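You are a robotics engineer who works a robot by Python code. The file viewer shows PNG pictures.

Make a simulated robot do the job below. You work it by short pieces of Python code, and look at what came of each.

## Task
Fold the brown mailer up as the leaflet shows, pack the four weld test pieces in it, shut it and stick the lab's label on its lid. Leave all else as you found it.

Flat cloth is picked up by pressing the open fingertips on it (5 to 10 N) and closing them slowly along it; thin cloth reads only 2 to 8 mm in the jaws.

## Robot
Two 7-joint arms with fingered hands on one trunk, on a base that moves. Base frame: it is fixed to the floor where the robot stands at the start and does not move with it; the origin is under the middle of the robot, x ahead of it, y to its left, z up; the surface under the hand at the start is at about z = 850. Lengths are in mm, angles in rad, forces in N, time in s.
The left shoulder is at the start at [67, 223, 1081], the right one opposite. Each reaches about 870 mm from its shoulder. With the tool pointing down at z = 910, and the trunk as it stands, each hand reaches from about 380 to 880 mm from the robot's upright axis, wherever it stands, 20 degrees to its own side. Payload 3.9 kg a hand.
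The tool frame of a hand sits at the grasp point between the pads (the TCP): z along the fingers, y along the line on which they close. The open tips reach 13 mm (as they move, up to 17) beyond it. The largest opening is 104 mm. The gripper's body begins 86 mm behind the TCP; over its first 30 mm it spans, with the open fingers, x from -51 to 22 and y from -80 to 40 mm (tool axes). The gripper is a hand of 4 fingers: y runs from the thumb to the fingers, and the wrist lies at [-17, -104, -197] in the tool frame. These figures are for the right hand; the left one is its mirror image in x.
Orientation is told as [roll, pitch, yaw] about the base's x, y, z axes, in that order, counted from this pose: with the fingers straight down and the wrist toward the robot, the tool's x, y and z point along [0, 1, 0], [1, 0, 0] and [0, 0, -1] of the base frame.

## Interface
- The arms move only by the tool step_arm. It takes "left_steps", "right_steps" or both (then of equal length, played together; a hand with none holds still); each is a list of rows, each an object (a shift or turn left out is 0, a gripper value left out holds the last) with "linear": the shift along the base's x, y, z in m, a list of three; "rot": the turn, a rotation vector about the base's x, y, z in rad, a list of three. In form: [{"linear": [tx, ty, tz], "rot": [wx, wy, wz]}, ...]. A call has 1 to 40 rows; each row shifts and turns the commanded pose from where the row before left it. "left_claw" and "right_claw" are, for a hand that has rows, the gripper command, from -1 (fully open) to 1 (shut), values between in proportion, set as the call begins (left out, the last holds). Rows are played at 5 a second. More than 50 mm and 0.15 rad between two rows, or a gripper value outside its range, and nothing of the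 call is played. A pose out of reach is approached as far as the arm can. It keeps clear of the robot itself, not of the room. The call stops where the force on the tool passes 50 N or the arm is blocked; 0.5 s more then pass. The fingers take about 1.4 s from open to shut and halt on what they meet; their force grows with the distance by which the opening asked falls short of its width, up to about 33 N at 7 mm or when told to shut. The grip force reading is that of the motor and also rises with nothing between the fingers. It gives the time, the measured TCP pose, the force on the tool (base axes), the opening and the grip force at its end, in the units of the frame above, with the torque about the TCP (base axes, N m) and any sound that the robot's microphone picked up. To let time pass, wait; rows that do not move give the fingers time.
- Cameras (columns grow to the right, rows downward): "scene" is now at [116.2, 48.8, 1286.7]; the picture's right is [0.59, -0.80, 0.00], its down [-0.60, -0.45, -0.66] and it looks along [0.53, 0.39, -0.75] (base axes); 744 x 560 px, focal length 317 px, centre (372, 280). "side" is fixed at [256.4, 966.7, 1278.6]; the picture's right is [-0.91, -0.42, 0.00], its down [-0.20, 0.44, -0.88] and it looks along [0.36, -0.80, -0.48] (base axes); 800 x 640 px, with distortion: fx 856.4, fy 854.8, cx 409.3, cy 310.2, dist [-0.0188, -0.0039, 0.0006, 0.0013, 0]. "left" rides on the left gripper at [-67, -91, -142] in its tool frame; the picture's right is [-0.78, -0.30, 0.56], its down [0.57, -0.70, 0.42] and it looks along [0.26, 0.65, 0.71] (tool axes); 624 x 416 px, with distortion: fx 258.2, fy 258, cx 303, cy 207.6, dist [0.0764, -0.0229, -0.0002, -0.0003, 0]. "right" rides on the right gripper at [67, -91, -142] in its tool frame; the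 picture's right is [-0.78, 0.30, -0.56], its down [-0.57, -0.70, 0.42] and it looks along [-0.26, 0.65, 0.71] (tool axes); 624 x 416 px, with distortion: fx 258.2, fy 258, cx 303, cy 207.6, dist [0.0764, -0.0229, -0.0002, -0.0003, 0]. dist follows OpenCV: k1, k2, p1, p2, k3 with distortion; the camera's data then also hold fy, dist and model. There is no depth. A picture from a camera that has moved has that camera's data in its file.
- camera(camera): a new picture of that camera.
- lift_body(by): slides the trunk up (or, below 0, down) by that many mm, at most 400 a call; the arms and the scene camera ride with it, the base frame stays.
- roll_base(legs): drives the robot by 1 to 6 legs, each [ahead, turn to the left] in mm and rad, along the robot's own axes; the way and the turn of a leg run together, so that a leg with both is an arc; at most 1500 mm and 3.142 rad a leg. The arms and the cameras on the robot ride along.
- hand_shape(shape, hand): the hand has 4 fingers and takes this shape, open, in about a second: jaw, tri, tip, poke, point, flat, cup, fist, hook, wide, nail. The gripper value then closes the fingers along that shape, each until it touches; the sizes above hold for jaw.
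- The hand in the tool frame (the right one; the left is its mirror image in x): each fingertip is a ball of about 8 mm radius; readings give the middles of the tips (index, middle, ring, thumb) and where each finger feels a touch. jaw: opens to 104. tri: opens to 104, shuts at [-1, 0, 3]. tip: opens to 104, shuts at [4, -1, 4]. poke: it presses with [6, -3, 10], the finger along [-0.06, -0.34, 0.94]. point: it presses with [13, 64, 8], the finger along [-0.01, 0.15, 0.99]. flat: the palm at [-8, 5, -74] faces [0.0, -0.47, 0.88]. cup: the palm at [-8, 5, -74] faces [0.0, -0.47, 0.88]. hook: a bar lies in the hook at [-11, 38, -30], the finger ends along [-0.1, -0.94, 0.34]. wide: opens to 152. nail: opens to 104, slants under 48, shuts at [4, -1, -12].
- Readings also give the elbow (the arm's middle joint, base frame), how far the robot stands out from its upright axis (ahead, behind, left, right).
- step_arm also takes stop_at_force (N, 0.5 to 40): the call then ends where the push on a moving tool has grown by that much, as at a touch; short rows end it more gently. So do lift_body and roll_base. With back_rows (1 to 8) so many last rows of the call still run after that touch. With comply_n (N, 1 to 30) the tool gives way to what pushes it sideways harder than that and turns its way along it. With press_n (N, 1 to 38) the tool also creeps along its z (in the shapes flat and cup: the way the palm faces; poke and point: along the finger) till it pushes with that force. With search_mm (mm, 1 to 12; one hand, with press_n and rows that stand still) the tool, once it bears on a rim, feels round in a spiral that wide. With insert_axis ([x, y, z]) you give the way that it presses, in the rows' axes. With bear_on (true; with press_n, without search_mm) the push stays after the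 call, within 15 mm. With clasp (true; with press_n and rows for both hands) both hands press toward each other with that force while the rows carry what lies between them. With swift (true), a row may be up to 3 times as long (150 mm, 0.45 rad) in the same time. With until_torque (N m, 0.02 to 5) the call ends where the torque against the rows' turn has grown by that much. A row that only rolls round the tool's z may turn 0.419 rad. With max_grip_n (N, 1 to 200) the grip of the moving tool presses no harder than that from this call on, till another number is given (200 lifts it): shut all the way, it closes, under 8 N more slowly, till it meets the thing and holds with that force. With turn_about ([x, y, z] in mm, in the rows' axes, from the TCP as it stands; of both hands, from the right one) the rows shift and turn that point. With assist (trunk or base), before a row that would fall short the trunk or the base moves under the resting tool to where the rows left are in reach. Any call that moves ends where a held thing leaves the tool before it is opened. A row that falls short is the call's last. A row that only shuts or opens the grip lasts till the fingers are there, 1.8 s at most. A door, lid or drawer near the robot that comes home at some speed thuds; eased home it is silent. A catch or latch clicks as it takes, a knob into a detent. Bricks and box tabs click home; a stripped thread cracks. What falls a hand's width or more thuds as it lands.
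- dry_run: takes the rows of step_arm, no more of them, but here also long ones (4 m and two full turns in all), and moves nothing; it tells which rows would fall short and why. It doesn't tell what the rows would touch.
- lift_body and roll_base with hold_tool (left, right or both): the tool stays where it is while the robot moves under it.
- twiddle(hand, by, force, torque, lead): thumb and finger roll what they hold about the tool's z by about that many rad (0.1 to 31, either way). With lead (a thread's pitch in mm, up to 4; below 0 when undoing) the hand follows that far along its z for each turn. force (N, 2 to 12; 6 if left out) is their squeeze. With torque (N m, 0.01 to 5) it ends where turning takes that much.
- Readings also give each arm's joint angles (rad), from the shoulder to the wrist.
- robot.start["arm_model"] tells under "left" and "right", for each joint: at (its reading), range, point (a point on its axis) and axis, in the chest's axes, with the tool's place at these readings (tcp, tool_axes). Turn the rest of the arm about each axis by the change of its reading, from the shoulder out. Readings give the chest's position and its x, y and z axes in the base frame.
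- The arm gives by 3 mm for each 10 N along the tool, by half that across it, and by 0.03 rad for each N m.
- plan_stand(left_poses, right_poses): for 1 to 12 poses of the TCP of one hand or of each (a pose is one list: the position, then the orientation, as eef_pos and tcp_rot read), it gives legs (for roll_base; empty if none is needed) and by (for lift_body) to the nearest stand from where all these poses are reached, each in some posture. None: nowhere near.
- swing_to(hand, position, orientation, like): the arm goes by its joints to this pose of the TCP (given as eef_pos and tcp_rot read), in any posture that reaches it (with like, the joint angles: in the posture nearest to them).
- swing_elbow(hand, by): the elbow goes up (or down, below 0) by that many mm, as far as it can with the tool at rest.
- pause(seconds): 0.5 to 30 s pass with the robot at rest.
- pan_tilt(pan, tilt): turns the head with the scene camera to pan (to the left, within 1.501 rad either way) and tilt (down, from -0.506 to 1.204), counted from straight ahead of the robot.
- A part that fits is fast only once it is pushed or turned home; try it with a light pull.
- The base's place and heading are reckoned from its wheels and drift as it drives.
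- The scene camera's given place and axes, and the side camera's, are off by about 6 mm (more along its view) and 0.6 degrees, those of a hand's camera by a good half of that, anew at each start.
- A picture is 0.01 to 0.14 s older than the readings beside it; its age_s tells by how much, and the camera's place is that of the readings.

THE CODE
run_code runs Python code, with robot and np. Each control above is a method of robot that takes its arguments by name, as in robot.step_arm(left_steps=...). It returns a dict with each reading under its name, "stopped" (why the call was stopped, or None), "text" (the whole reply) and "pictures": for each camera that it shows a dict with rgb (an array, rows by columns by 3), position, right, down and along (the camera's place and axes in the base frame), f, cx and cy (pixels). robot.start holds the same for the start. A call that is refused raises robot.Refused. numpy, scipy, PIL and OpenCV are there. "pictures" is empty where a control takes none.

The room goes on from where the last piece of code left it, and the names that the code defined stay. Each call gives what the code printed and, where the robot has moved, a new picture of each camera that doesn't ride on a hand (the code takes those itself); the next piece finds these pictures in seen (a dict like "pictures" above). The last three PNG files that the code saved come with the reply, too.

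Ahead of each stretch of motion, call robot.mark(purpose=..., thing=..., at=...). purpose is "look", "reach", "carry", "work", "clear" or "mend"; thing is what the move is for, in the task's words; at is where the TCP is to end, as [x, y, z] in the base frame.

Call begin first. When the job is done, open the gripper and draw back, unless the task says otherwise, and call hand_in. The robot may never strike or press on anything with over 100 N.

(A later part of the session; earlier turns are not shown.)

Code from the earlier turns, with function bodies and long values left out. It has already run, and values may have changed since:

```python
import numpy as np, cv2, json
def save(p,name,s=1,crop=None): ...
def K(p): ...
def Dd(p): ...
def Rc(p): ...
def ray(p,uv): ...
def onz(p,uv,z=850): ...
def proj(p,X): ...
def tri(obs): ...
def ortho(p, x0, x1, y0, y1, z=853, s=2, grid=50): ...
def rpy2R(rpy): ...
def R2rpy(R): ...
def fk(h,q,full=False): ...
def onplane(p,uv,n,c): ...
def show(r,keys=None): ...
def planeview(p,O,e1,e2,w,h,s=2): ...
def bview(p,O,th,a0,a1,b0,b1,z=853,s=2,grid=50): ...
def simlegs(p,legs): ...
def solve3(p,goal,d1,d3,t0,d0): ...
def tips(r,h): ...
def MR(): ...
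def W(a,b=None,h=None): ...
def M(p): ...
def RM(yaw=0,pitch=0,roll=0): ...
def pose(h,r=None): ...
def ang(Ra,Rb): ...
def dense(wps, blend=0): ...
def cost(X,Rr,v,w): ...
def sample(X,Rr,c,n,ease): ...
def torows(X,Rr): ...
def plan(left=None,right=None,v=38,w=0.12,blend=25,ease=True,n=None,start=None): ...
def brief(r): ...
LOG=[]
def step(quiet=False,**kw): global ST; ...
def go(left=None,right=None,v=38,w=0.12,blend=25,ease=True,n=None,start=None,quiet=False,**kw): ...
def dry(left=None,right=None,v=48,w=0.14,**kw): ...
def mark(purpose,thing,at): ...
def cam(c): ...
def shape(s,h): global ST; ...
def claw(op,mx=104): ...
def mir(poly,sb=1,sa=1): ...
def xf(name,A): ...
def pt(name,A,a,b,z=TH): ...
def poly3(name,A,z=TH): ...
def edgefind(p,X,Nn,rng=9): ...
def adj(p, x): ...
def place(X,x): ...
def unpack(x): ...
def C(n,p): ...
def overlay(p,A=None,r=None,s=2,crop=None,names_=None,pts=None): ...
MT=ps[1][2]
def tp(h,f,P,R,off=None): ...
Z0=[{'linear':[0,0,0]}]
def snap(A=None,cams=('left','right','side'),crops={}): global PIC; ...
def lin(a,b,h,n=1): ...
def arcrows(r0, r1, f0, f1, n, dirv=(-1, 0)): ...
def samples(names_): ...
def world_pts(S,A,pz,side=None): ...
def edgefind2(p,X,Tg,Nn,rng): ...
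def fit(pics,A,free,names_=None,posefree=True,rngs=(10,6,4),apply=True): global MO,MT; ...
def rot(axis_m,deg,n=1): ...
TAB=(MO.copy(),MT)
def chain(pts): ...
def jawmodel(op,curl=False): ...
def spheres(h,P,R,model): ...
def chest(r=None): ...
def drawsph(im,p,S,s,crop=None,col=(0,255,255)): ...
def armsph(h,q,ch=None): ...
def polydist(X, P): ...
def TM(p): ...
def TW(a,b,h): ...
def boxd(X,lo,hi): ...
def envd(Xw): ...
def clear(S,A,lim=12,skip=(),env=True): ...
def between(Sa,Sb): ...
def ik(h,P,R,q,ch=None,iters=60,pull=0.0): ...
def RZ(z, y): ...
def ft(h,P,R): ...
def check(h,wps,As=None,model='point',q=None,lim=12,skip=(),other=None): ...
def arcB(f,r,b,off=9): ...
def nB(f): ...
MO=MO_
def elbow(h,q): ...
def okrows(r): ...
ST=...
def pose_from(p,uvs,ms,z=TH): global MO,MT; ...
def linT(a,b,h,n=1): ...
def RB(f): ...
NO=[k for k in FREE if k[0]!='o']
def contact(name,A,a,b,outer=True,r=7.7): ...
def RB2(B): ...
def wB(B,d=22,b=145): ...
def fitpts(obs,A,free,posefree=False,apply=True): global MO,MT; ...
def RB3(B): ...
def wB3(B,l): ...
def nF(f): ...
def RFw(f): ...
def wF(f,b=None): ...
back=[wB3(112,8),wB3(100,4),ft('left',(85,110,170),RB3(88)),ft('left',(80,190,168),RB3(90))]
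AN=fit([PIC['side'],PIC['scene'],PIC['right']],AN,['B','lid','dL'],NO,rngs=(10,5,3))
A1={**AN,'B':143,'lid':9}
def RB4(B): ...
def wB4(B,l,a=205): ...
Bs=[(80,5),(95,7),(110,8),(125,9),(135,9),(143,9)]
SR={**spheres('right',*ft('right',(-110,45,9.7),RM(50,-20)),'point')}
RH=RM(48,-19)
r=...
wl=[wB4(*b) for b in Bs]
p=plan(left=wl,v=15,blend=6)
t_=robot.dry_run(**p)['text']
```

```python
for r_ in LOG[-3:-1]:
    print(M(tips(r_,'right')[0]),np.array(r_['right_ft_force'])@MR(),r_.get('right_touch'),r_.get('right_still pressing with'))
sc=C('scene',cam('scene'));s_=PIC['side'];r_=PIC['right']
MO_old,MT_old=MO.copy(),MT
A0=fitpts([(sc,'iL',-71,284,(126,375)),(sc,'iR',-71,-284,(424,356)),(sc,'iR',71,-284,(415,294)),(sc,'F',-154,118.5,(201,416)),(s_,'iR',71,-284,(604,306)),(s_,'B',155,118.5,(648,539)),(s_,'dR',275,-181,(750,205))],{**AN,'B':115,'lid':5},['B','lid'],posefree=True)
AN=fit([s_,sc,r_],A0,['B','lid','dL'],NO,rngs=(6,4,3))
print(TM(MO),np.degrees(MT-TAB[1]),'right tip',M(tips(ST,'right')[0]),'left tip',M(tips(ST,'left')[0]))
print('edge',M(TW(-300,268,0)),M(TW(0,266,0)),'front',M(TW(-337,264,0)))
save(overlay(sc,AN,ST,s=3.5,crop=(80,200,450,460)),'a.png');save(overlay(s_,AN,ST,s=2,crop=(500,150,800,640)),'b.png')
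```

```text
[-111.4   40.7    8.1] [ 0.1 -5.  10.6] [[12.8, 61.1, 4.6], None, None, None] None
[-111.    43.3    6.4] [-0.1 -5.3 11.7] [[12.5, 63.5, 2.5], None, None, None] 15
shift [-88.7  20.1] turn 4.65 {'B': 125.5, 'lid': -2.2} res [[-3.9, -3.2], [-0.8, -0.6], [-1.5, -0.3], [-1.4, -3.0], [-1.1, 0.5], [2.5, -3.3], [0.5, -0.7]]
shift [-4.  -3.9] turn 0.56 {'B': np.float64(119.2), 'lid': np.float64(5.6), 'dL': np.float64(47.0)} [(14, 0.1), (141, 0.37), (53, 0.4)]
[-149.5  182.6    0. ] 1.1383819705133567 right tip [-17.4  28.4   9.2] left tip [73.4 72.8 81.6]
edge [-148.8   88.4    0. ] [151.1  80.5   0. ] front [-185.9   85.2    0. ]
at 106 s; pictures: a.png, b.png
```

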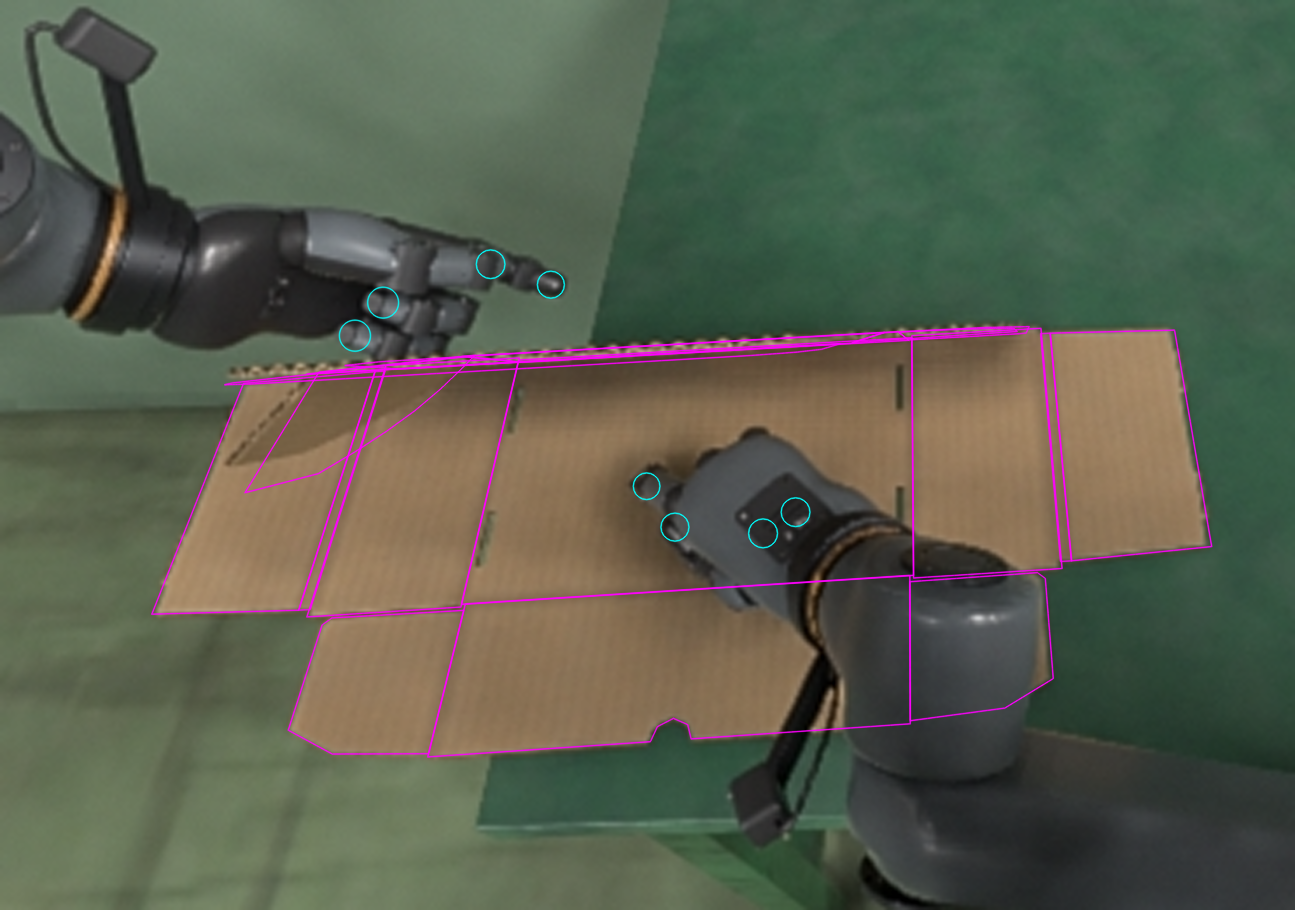

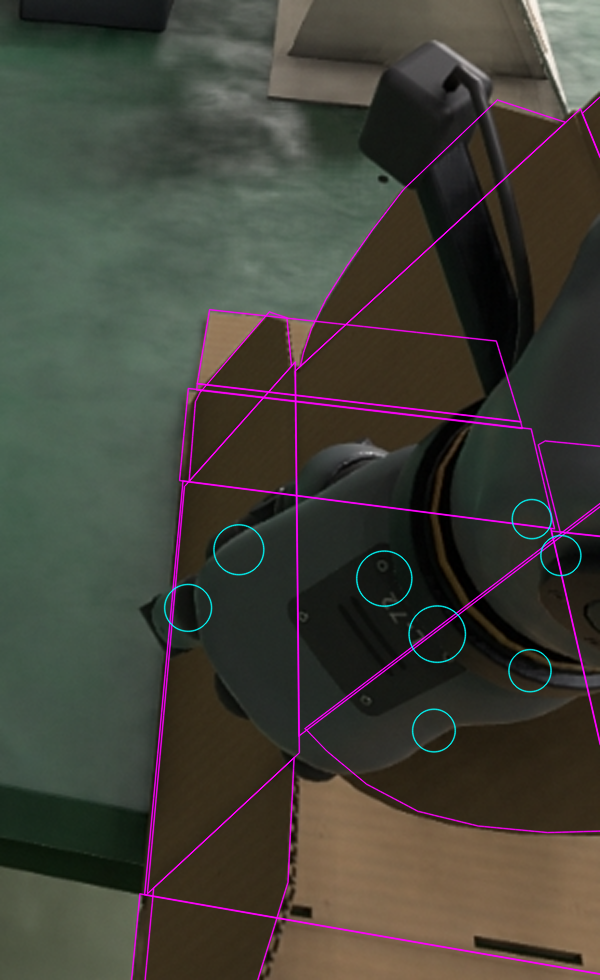

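```python
AN['dL']=42
SRh={**spheres('right',*pose('right'),'point'),**armsph('right',ST['right_joint angles'])}
sk=('tip','index','thumb',('middle','base'),('middle','table'),('ring','table'),('ring','base'),('middle','F'),('ring','F'))
for B,l in((130,0),(135,0),(143,0),(143,-8)): print(B,l,clear(SRh,{**AN,'B':B,'lid':l},15,sk))
for yaw,pit in((15,-19),(0,-19),(25,-21)):
    S_=spheres('right',*ft('right',(-17,28,9.5),RM(yaw,pit)),'point');print(yaw,pit,[clear(S_,{**AN,'B':B,'lid':0},15,sk) for B in(138,143)])
print(clear(spheres('left',*pose('left'),'point'),AN,20))
```

```text
130 0 []
135 0 [('palm', 'lid', 10), ('ring', 'lid', 11)]
143 0 [('palm', 'lid', -9), ('ring', 'lid', -8), ('wrist', 'lid', -2), ('wrist', 'tuck', -2), ('middle', 'lid', 0), ('wrist', 'dR', 1), ('palm', 'dR', 14)]
143 -8 [('palm', 'lid', -1), ('ring', 'lid', 0), ('middle', 'lid', 8)]
15 -19 [[], [('palm', 'lid', 10), ('ring', 'lid', 11), ('middle', 'lid', 13)]]
0 -19 [[], []]
25 -21 [[], [('palm', 'lid', 7), ('ring', 'lid', 8), ('middle', 'lid', 12)]]
[('ring', 'lid', 2), ('ring', 'dL', 2), ('middle', 'lid', 9), ('middle', 'dL', 10), ('ring', 'B', 17), ('ring', 'eBL', 19)]
at 106 s; pictures: none, as the robot has not moved
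```

```python
def RB5(B,k=0.85,ya=60): return RZ(np.array([0.05,-1,0])+k*nB(B),(np.cos(np.radians(ya)),0,-np.sin(np.radians(ya))))
def wB5(B): return ft('left',contact('B',{'B':B},146,62),RB5(B))
RH=RM(18,-19);Ph=ft('right',(-17.4,28.4,9.2),RH)
qh=check('right',[Ph],{**AN,'B':143,'lid':2},lim=15,skip=sk)
SR={**spheres('right',*Ph,'point'),**armsph('right',qh)}
Bs=[112,120,130,137,143]
check('left',[wB5(B) for B in Bs],[{**AN,'B':B,'lid':2} for B in Bs],other=SR)
print(robot.dry_run(**plan(right=[Ph]))['text'][:200]);print(robot.dry_run(**plan(left=[wB5(B) for B in Bs]))['text'][:200])
```

```text
0 ikerr 0 [0.04, 0.07, -1.35, 1.71, -0.81, -1.15, 1.15] [('palm', 'lid', 6), ('ring', 'lid', 7), ('middle', 'lid', 10)] 
0 ikerr 0 [0.24, 1.4, -0.38, 1.84, 2.13, -1.36, 1.03] [('ring', 'dL', -4), ('middle', 'lid', -3), ('middle', 'dL', -2), ('ring', 'lid', 0), ('tip', 'B', 1), ('tip', 'lid', 5), ('index', 'B', 6), ('index', 'lid', 8), ('ring', 'B', 10), ('middle', 'B', 11), ('ring', 'eBL', 12)] (86, 'tip', 'index')
1 ikerr 0 [0.15, 1.5, -0.35, 1.97, 2.1, -1.23, 1.07] [('ring', 'dL', -4), ('ring', 'lid', -2), ('middle', 'lid', 0), ('tip', 'B', 1), ('middle', 'dL', 2), ('tip', 'lid', 5), ('index', 'B', 6), ('index', 'lid', 8)] (77, 'tip', 'index')
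2 ikerr 0 [0.02, 1.63, -0.3, 2.12, 2.05, -1.03, 1.13] [('ring', 'lid', -3), ('ring', 'dL', -3), ('tip', 'B', 1), ('middle', 'lid', 4), ('tip', 'lid', 5), ('index', 'B', 6), ('middle', 'dL', 6), ('index', 'lid', 9)] (66, 'tip', 'index')
3 ikerr 0 [-0.07, 1.73, -0.28, 2.22, 2.0, -0.87, 1.19] [('ring', 'lid', -2), ('ring', 'dL', -2), ('tip', 'B', 1), ('tip', 'lid', 5), ('middle', 'lid', 6), ('index', 'B', 7), ('index', 'lid', 9), ('middle', 'dL', 10)] (58, 'tip', 'index')
4 ikerr 0 [-0.14, 1.82, -0.28, 2.3, 1.94, -0.73, 1.27] [('ring', 'lid', 0), ('ring', 'dL', 0), ('tip', 'B', 1), ('tip', 'lid', 5), ('index', 'B', 7), ('middle', 'lid', 9), ('index', 'lid', 9)] (52, 'tip', 'index')
every row is in reach
right fingertips at the last pose, as now bent (base frame): [[245.0, 460.0, 843.0], [185.0, 398.0, 877.0], [191.0, 379.0, 881.0], [209.0, 445.0, 859.0]]
every row is in reach
left fingertips at the last pose, as now bent (base frame): [[282.0, 504.0, 900.0], [234.0, 537.0, 972.0], [218.0, 548.0, 969.0], [273.0, 512.0, 940.0]]
at 106 s; pictures: scene, side
```

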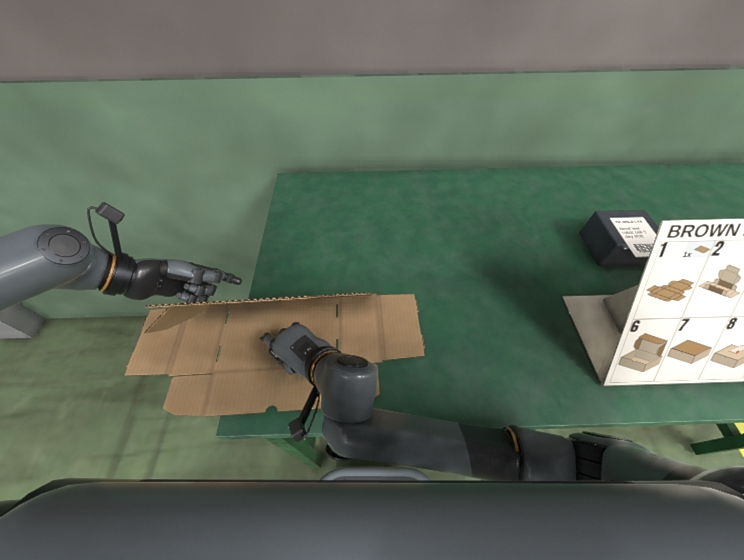

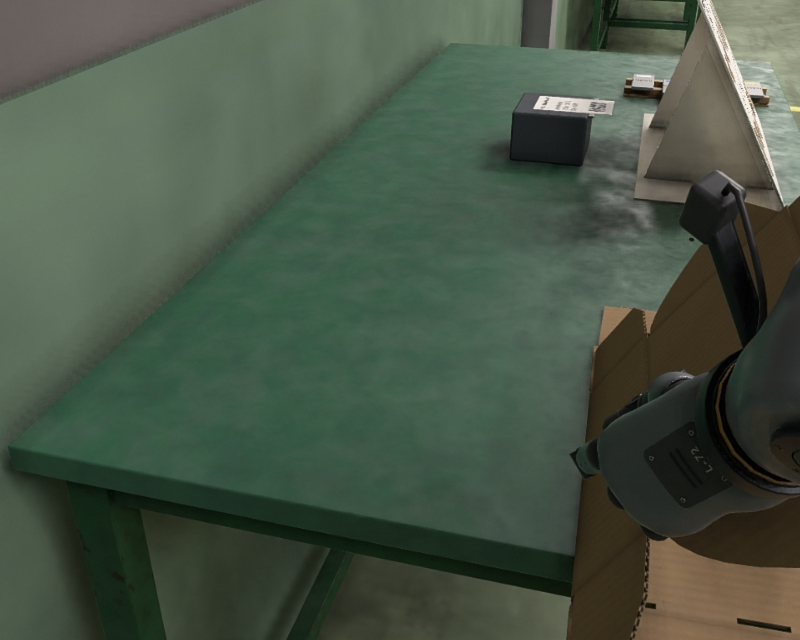

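```python
def pivot(h,deg,n,press,**kw):
    P,R=pose(h);tip=tips(ST,h)[0]
    return step(**{h+'_steps':rot((0,0,1),deg,n)},turn_about=[float(x) for x in tip-P],press_n=press,bear_on=True,insert_axis=[0,0,-1],**kw)
def wB5(B): return ft('left',contact('B',{'B':B},146,62),RB5(B,1.1,72))
check('left',[wB5(B) for B in Bs],[{**AN,'B':B,'lid':2} for B in Bs],other=SR,lim=6)
mark('work','brown mailer',Ph[0])
pivot('right',-35,6,16,quiet=True)
p=plan(left=[wB5(B) for B in Bs],v=10,w=0.09,blend=4);t_=robot.dry_run(**p)['text'];print(t_[:200])
if 'every row' in t_:
    mark('work','back wall of the brown mailer',wB5(143)[0])
    step(**p)
    snap({**AN,'B':143,'lid':2},cams=('side','right','scene'))
```

```text
0 ikerr 1 [0.44, 1.33, -0.5, 1.79, 2.02, -1.56, 1.17] [('tip', 'B', 1), ('ring', 'lid', 3), ('ring', 'dL', 3), ('tip', 'lid', 5)] (86, 'tip', 'index')
1 ikerr 0 [0.36, 1.42, -0.48, 1.94, 1.98, -1.43, 1.23] [('tip', 'B', 1), ('ring', 'lid', 3), ('ring', 'dL', 3), ('tip', 'lid', 5)] (77, 'tip', 'index')
2 ikerr 0 [0.25, 1.54, -0.44, 2.12, 1.9, -1.25, 1.33] [('tip', 'B', 1), ('tip', 'lid', 5), ('ring', 'lid', 6), ('ring', 'dL', 6)] (66, 'tip', 'index')
3 ikerr 0 [0.18, 1.63, -0.43, 2.23, 1.82, -1.12, 1.42] [('tip', 'B', 1), ('tip', 'lid', 5)] (58, 'tip', 'index')
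4 ikerr 0 [0.12, 1.7, -0.43, 2.32, 1.73, -1.01, 1.53] [('tip', 'B', 1), ('tip', 'lid', 5)] (52, 'tip', 'index')
every row is in reach
left fingertips at the last pose, as now bent (base frame): [[281.0, 504.0, 900.0], [244.0, 527.0, 981.0], [229.0, 540.0, 983.0], [278.0, 507.0, 942.0]]
stopped: None | t 110.8 | chest z 1235.9
left M [-14.1  48.7  98. ] ypr [ 30.7  48.7 -22.2] F [ 6.  -1.3  6.6] T [0.15, -0.54, -0.15] op 0.0 g 0.0 point
    tips [[32.3, 63.7, 53.4], [-3.3, 91.7, 134.8], [-15.3, 106.6, 135.4], [26.0, 64.9, 96.0]] q [0.05, 1.67, -0.35, 2.33, 1.7, -1.03, 1.53]
right M [-73.6   7.3 -13.1] ypr [  7.7 -18.9   0.3] F [ 1.3 -1.6 17.3] T [0.51, -0.82, 0.0] op 96.0 g 0.0 point
    tips [[-17.0, 28.1, 6.8], [-96.3, -7.1, 37.7], [-98.4, -26.2, 41.0], [-56.0, 27.2, 21.7]] q [0.03, -0.04, -1.38, 1.59, -0.9, -1.3, 1.3]
  * left_touch [[-9.0, 72.1, 3.3], None, None, None]
  * right_still pressing with 16
  * right_touch [[12.2, 60.4, 4.8], None, None, None]
  * left joints allow a turn about the tool's z of [4.014, -1.745]
at 111 s; pictures: scene, side, side.png, right.png, scene.png
```

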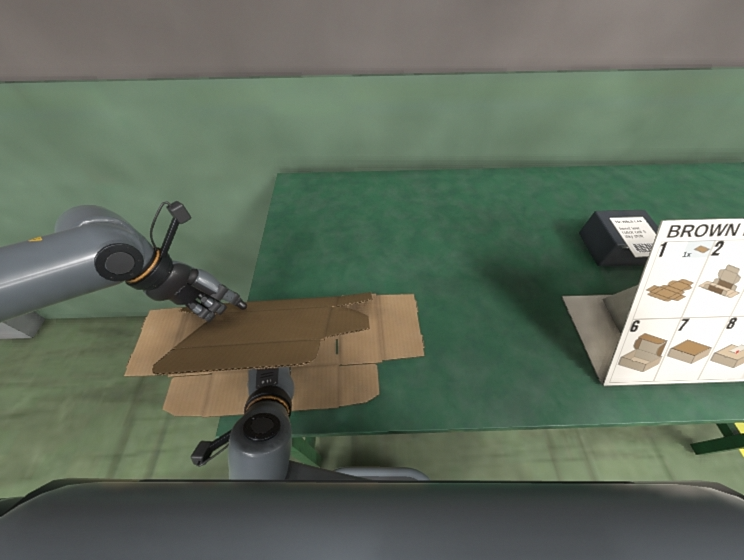

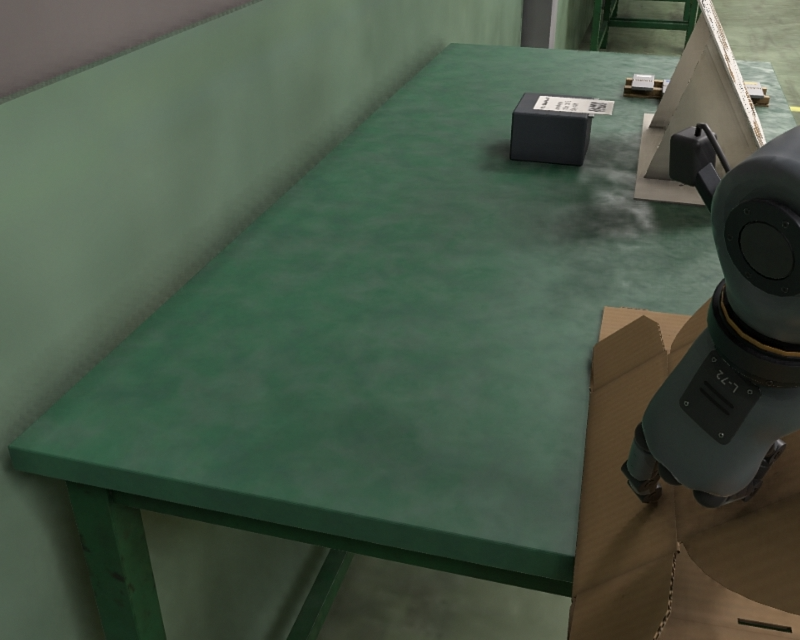

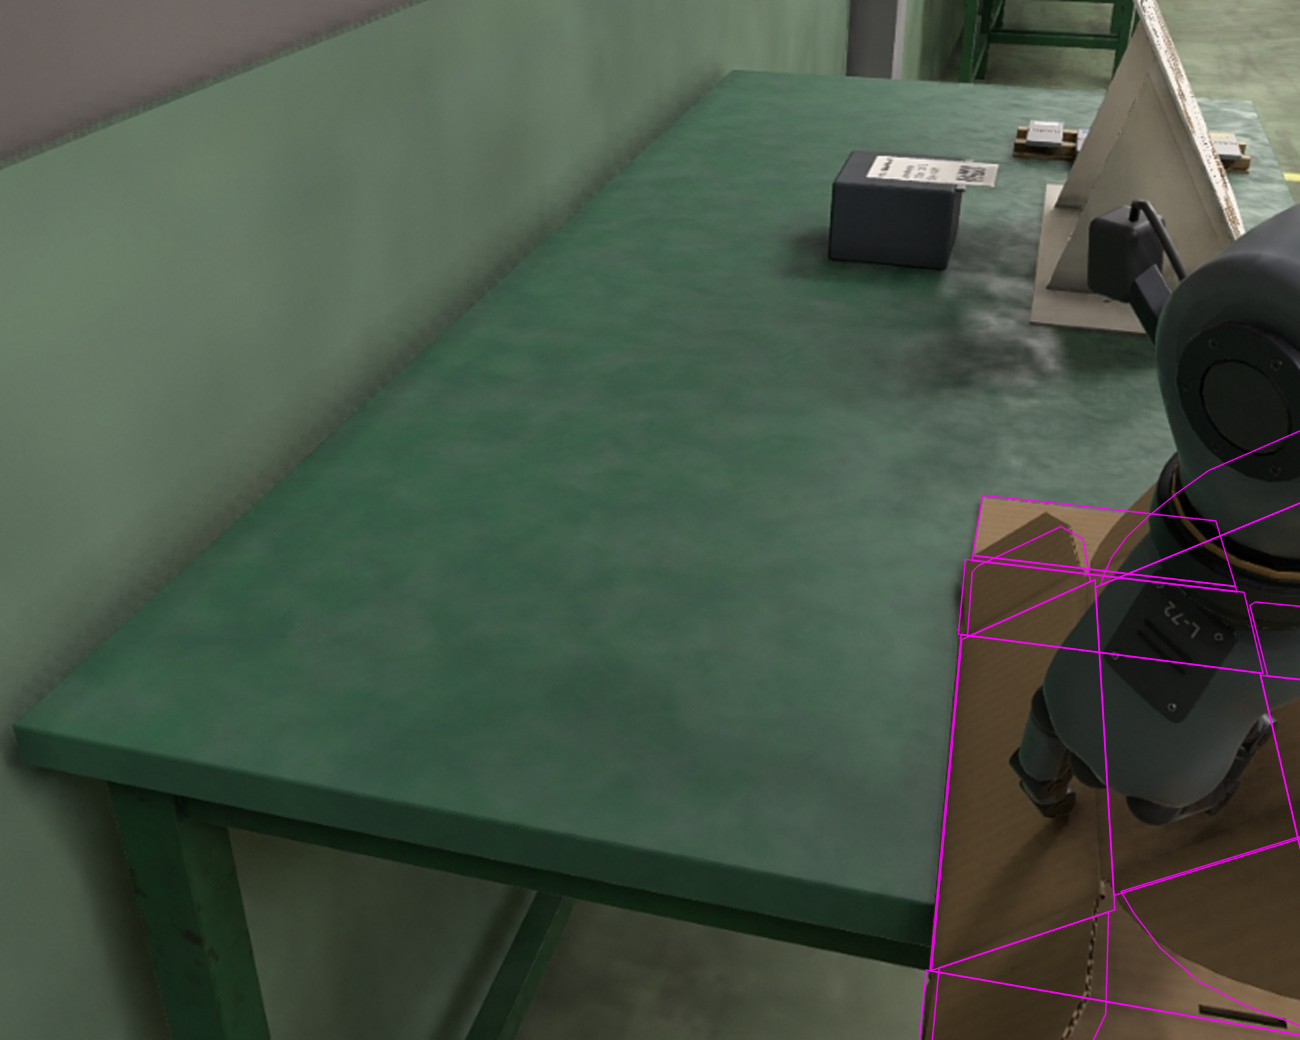

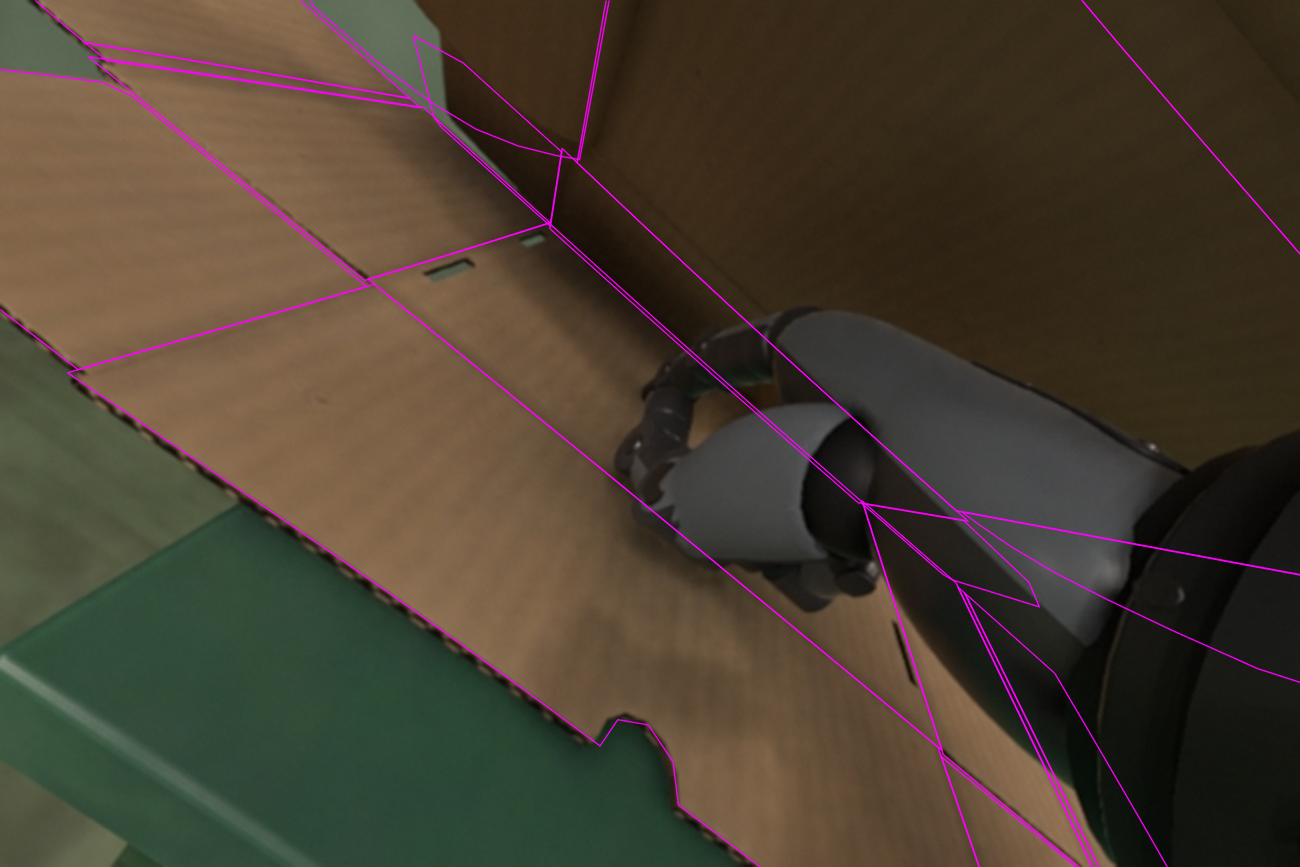

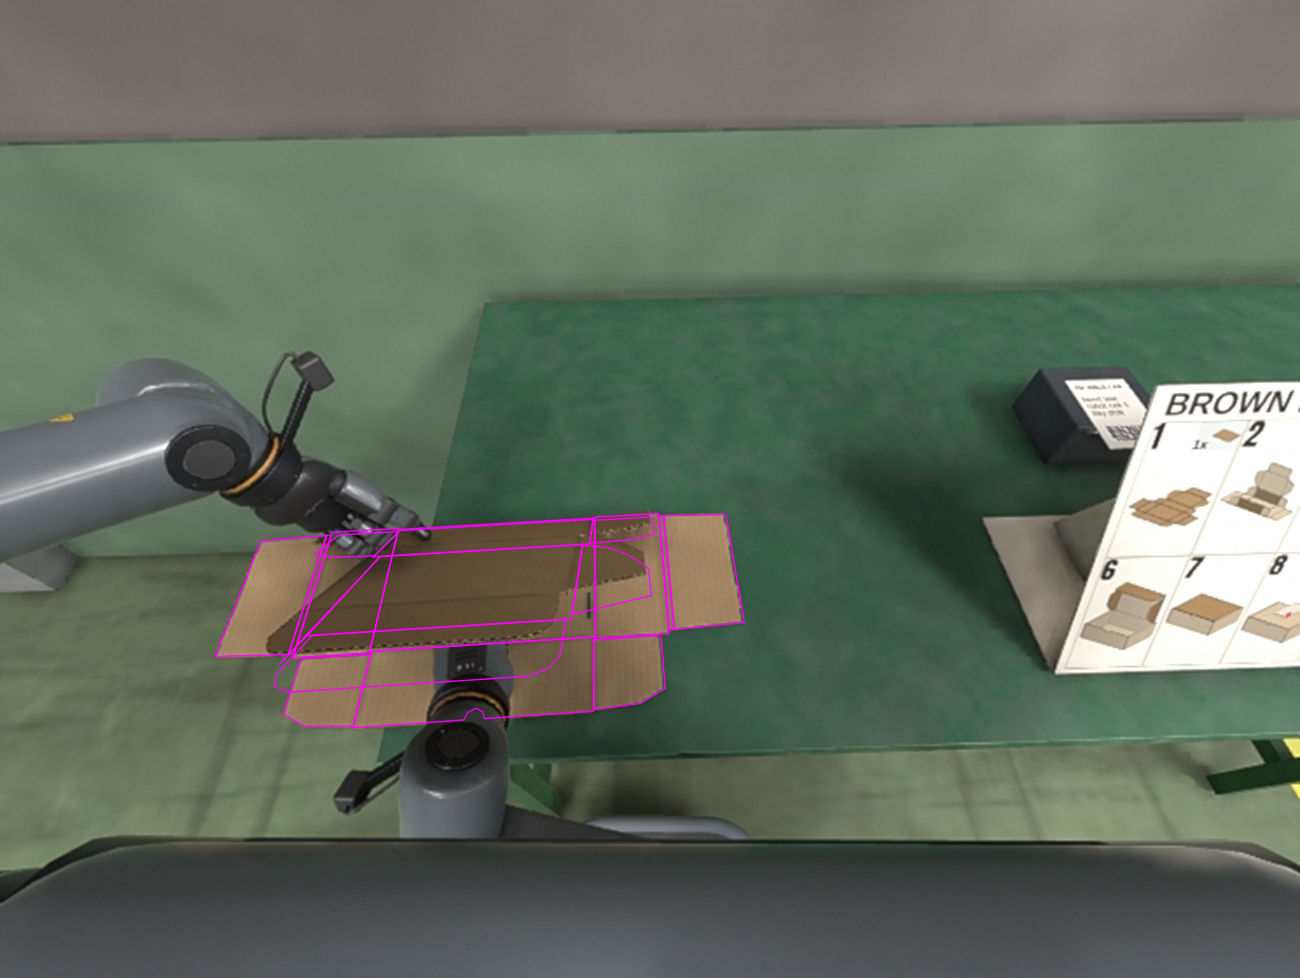

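```python
step(left_steps=lin(-2.1,0,-2.6,3)+Z0*2)
s_=C('side',cam('side'))
AN=fit([s_],{**AN,'B':143},['B'],['eBR','eBL','iR','oR'],rngs=(10,5,3),posefree=False)
save(overlay(s_,AN,ST,s=2.5,crop=(500,250,800,640)),'b.png')
```

```text
stopped: None | t 112.2 | chest z 1236.2
left M [-15.5  49.2  92.9] ypr [ 30.1  47.1 -22.9] F [ 9.9  1.3 15.8] T [0.52, -1.15, -0.15] op 95.6 g 0.0 point
    tips [[30.8, 63.3, 49.7], [-5.5, 91.9, 130.3], [-17.5, 106.8, 130.7], [24.8, 65.2, 92.2]] q [0.02, 1.7, -0.35, 2.35, 1.66, -0.98, 1.54]
right M [-73.7   7.2 -13.1] ypr [  7.7 -18.9   0.3] F [ 0.4 -1.3 16. ] T [0.51, -0.83, -0.01] op 96.0 g 0.1 point
    tips [[-16.9, 27.6, 7.5], [-96.5, -7.3, 37.7], [-98.6, -26.3, 41.0], [-56.2, 27.0, 21.7]] q [0.03, -0.04, -1.38, 1.59, -0.9, -1.3, 1.3]
  * left_mean force [9.37, 2.78, 16.23]
  * left_touch [[-9.3, 70.8, 5.1], None, None, None]
  * right_mean force [0.44, -0.4, 16.46]
  * right_still pressing with 16
  * right_touch [[12.6, 60.7, 4.6], None, None, None]
  * left joints allow a turn about the tool's z of [4.014, -1.745]
shift [0. 0.] turn 0.00 {'B': np.float64(143.0)} [(17, 0.15)]
at 112 s; pictures: scene, side, b.png
```

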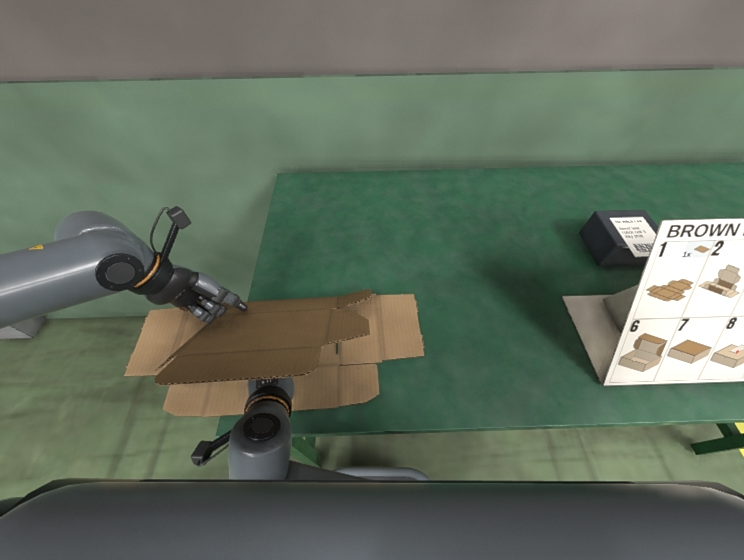

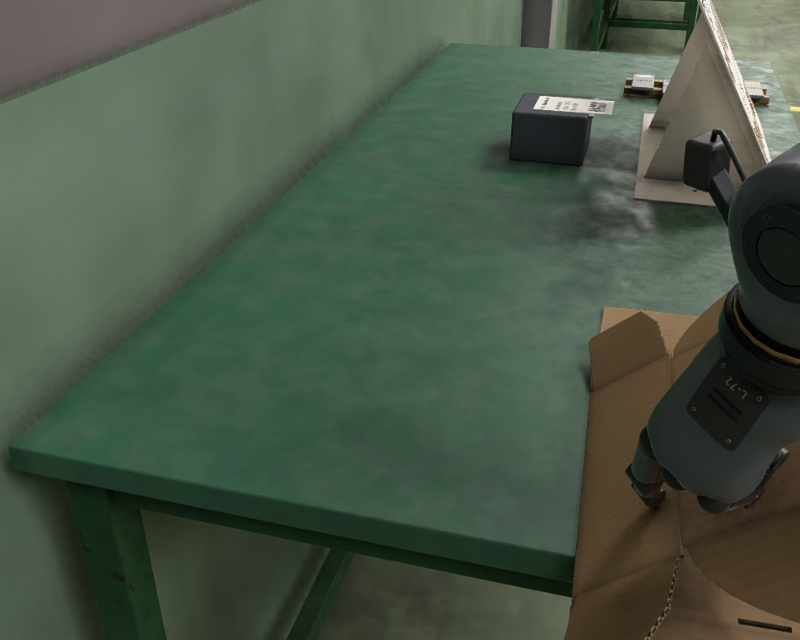

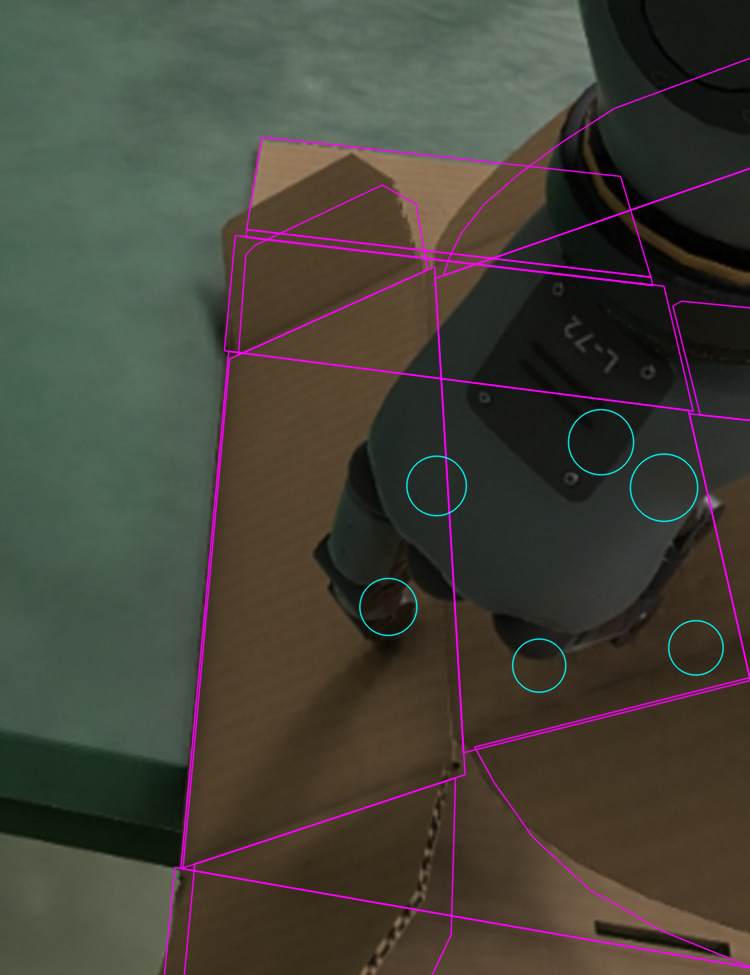

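```python
def wB6(B,off=0): return ft('left',contact('B',{'B':B},146,62+off,r=7.7),RB5(max(B,112),1.1,72))
back=[wB6(132),wB6(120),ft('left',(75,70,78),RB5(112,1.1,72)),ft('left',(108,85,85),RB5(105,1.0,68)),ft('left',(125,150,100),RB5(100,0.8,62))]
check('left',back,[{**AN,'B':B,'lid':2} for B in(132,120,98,88,88)],lim=6)
mark('clear','back wall of the brown mailer',back[-1][0])
p=plan(left=back,v=20,w=0.09,blend=8);t_=robot.dry_run(**p)['text'];print(t_[:200])
if 'every row' in t_:
    step(**p)
    snap(cams=('side','right','scene'))
    AN=fit([PIC['side'],PIC['scene'],PIC['right']],{**AN,'B':87,'lid':3},['B','lid','dL','eBL','eBR'],NO,rngs=(10,5,3))
    save(overlay(PIC['side'],AN,ST,s=1.6),'side.png');save(overlay(PIC['scene'],AN,ST,s=3.2,crop=(80,130,450,460)),'scene.png')
```

```text
0 ikerr 0 [0.19, 1.53, -0.39, 2.15, 1.85, -1.24, 1.36] [('tip', 'B', 1), ('tip', 'lid', 5)] 
1 ikerr 0 [0.33, 1.39, -0.44, 1.94, 1.95, -1.45, 1.24] [('tip', 'B', 1), ('ring', 'lid', 3), ('ring', 'dL', 3), ('tip', 'lid', 5)] 
2 ikerr 0 [0.47, 1.28, -0.48, 1.72, 2.0, -1.63, 1.17] [('middle', 'lid', -4), ('middle', 'dL', -4), ('ring', 'dL', 0), ('tip', 'B', 2), ('tip', 'lid', 2), ('ring', 'lid', 6)] 
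3 ikerr 0 [0.57, 1.17, -0.49, 1.45, 2.04, -1.74, 1.06] [] 
4 ikerr 0 [0.57, 1.18, -0.42, 1.2, 2.11, -1.81, 0.87] [] 
every row is in reach
left fingertips at the last pose, as now bent (base frame): [[351.0, 610.0, 943.0], [331.0, 675.0, 1004.0], [318.0, 689.0, 1000.0], [355.0, 633.0, 977.0]]
stopped: None | t 115.3 | chest z 1236.2
left M [ 87.  169.3 149.1] ypr [-24.6  69.2 -76.1] F [-0.6  0.2 -0.2] T [0.02, 0.0, 0.0] op 0.0 g 0.0 point
    tips [[116.3, 152.5, 95.7], [110.8, 221.2, 156.7], [100.3, 236.8, 152.9], [125.3, 174.8, 129.7]] q [0.56, 1.16, -0.42, 1.18, 2.09, -1.86, 0.89]
right M [-75.7   6.8 -12.5] ypr [  7.7 -18.9   0.3] F [-1.8 -1.  16.4] T [0.54, -0.86, -0.02] op 0.0 g 0.1 point
    tips [[-18.9, 27.2, 8.1], [-98.5, -7.7, 38.3], [-100.6, -26.7, 41.6], [-58.2, 26.6, 22.3]] q [0.03, -0.04, -1.38, 1.59, -0.9, -1.3, 1.3]
  * right_still pressing with 16
  * right_touch [[13.5, 62.3, 4.8], None, None, None]
  * left joints allow a turn about the tool's z of [1.396, -0.524]
shift [0.8 1.9] turn -0.00 {'B': np.float64(105.4), 'lid': np.float64(-20.5), 'dL': np.float64(19.0), 'eBL': np.float64(-17.2), 'eBR': np.float64(-2.3)} [(1, 0.06), (91, 0.37), (21, 0.41)]
at 115 s; pictures: scene, side, right.png, side.png, scene.png
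```

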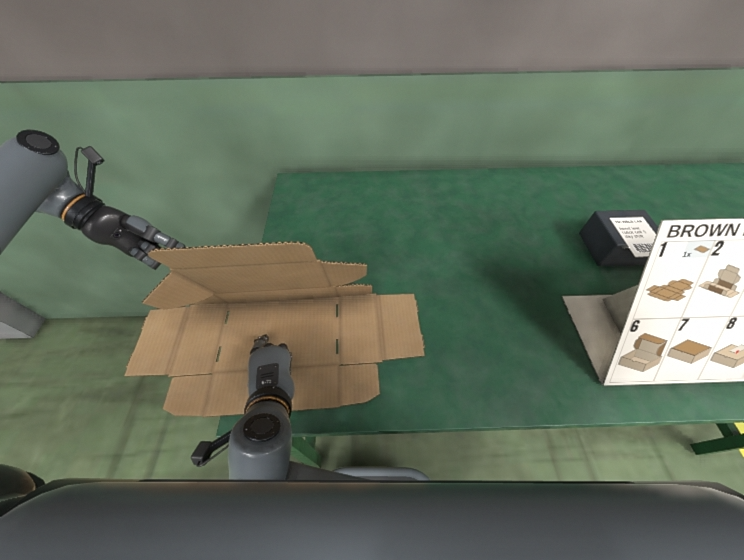

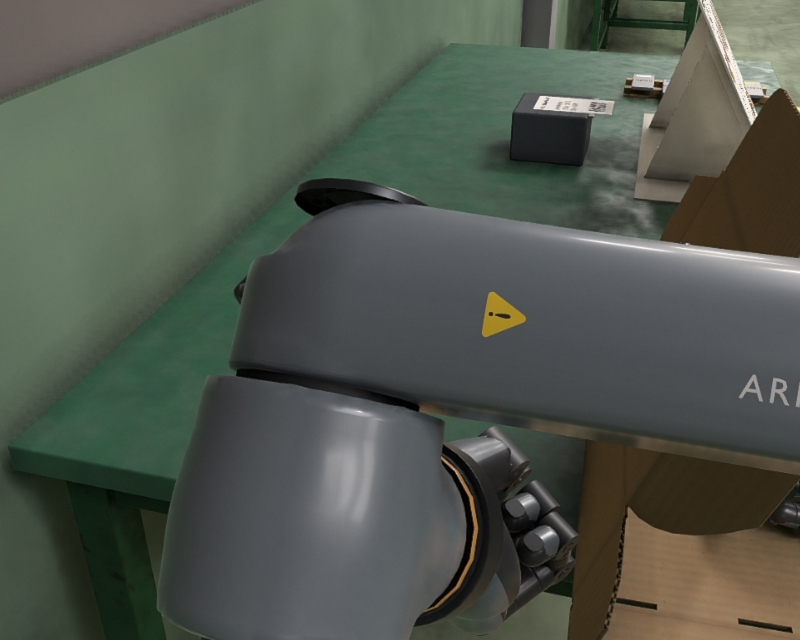

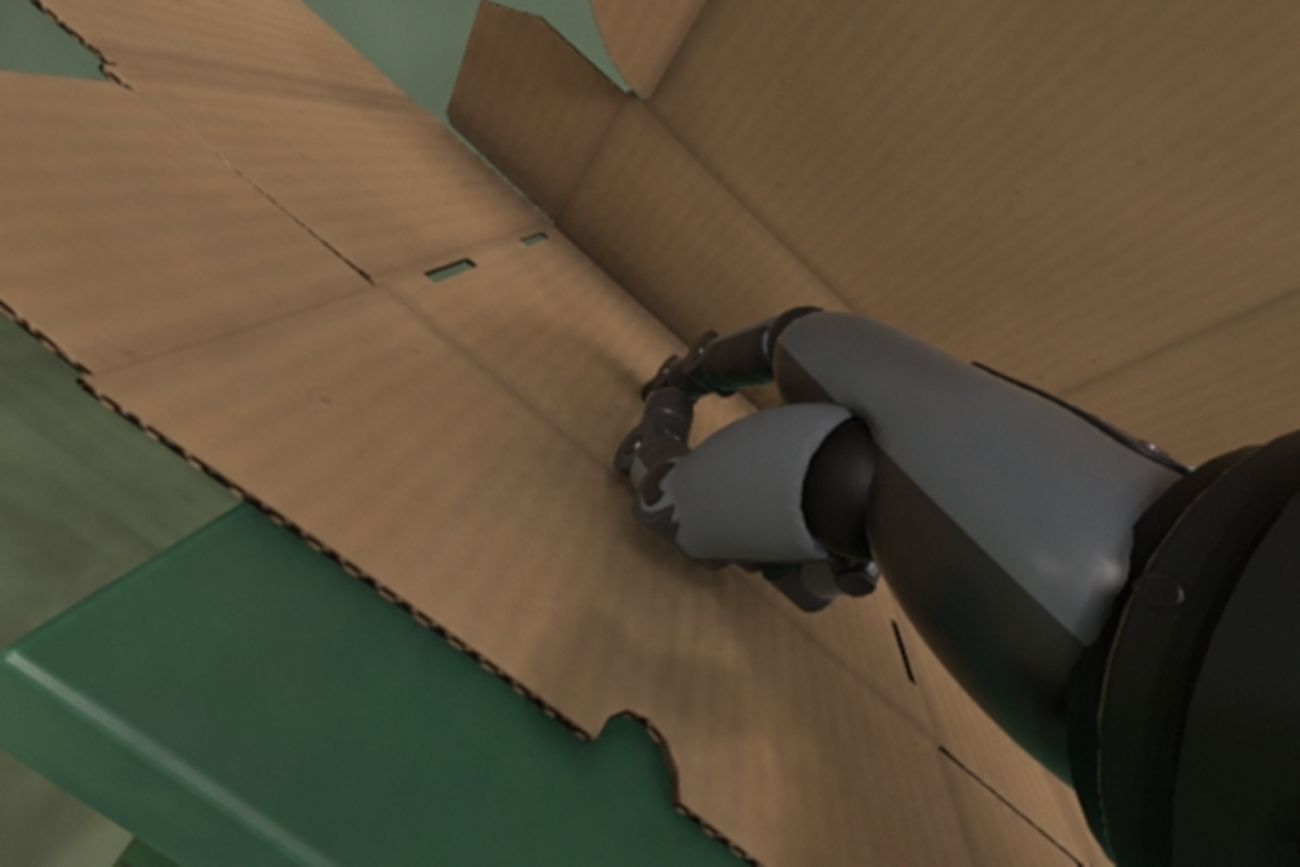

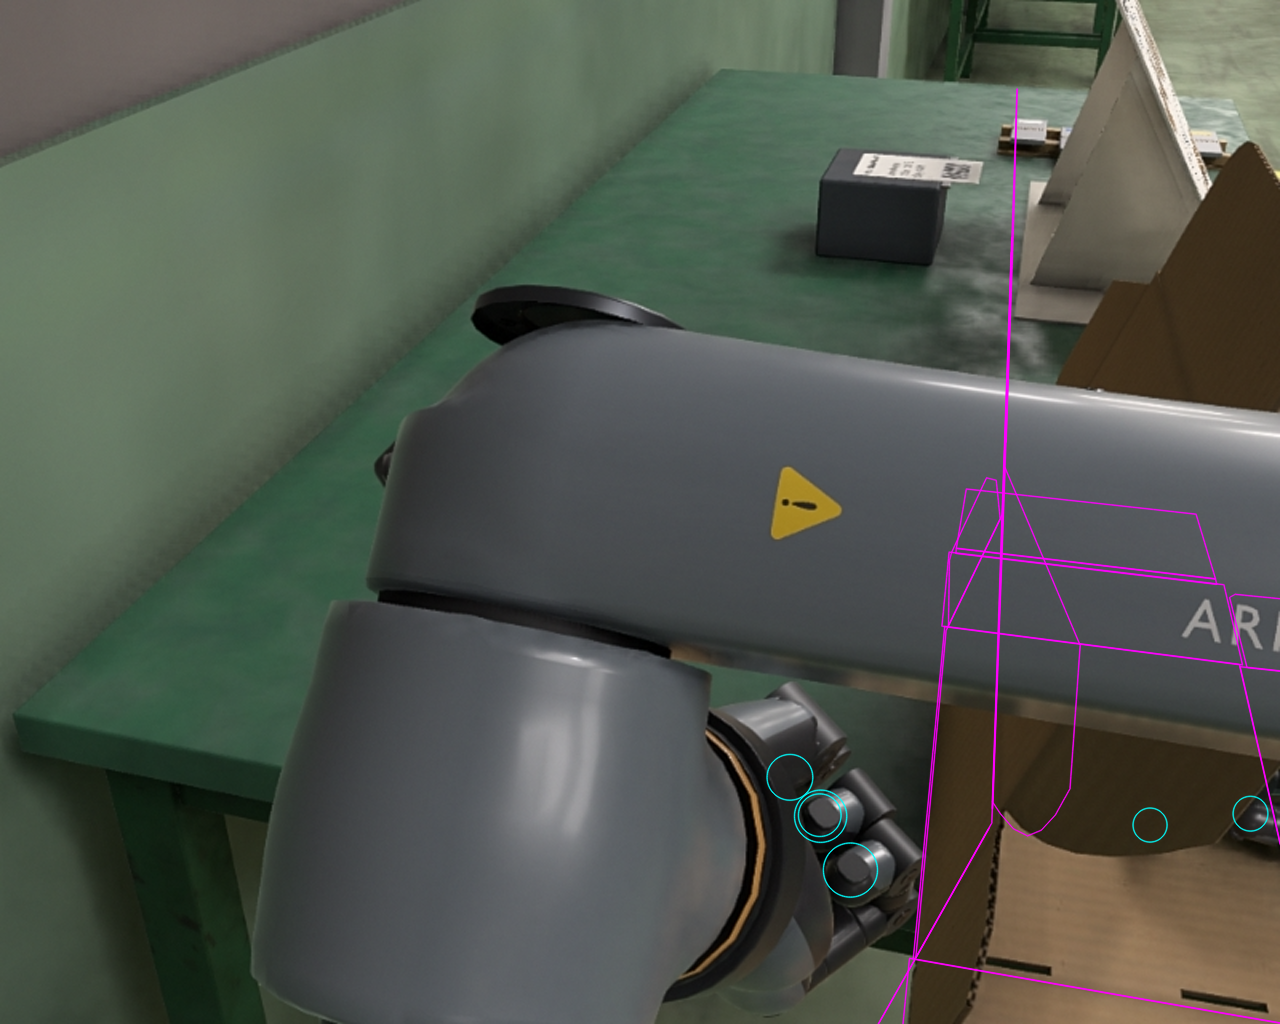

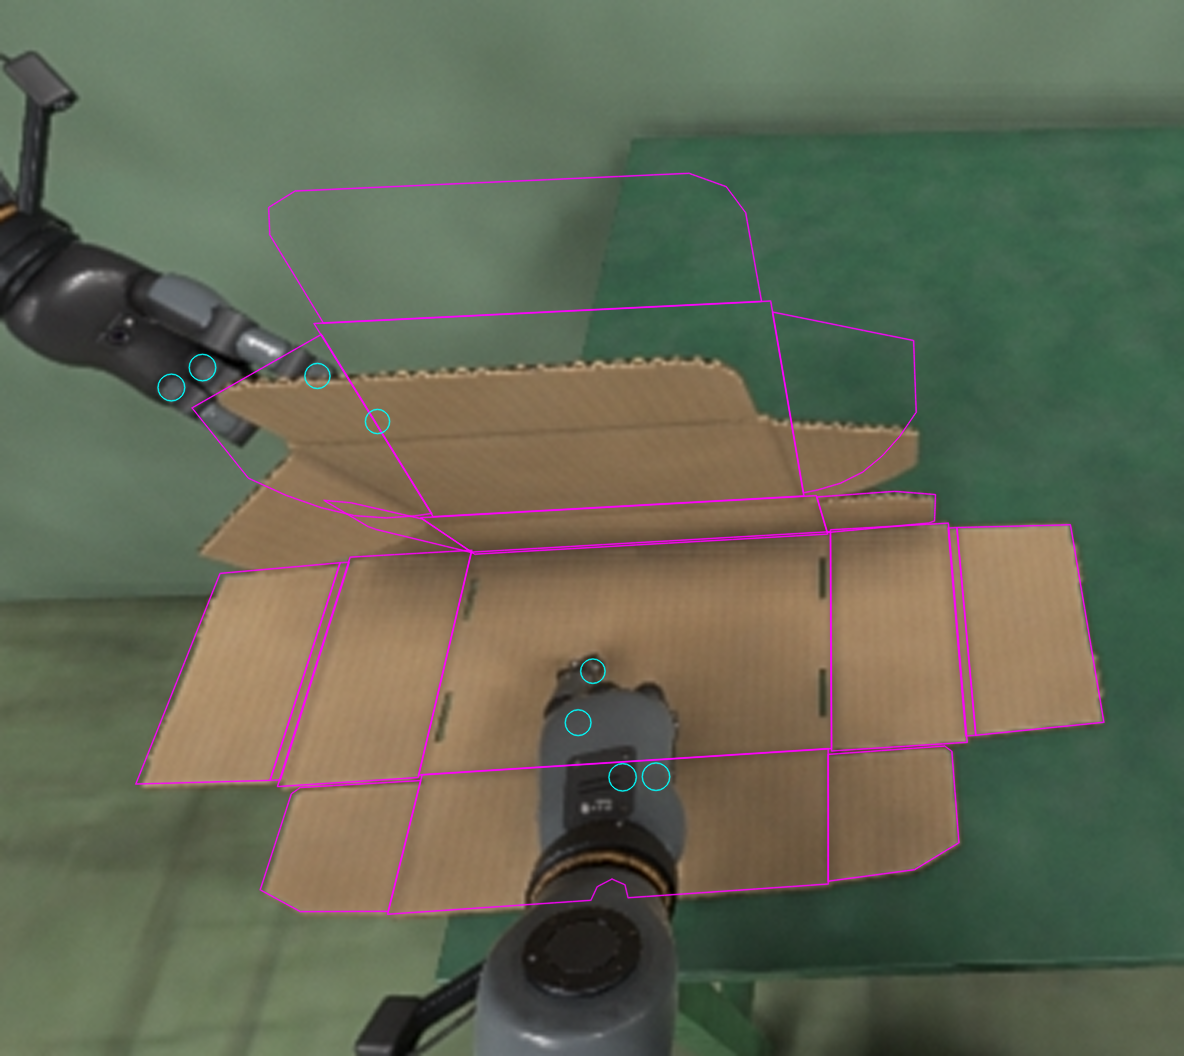

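```python
s_=PIC['side'];c_=PIC['scene']
A0=fitpts([(s_,'B',155,118.5,(628,508)),(s_,'dR',275,-181,(696,176)),(c_,'lid',305.5,111,(170,269)),(c_,'lid',305.5,-111,(317,260)),(c_,'dL',275,181,(143,302))],{**AN,'B':108,'lid':3,'dL':45,'eBL':0,'eBR':0},['B','lid','dL'])
AN=A0
print(ST['clock'])
import time
p1=cam('side');time.sleep(3);r_=robot.camera(camera='side');p2=r_['pictures']['side'];print(r_['taken'])
save(np.hstack([s_['rgb'][60:260,640:800],p1['rgb'][60:260,640:800],p2['rgb'][60:260,640:800]]),'a.png',3)
save(overlay(s_,AN,None,s=2,crop=(500,60,800,640)),'b.png')
```

```text
shift [-0. -0.] turn 0.00 {'B': 108.4, 'lid': 1.1, 'dL': 39.9} res [[-3.7, 7.8], [1.5, -4.4], [-2.4, -1.2], [2.9, -0.3], [-3.0, 2.3]]
115.3
at 115 s; pictures: a.png, b.png
```

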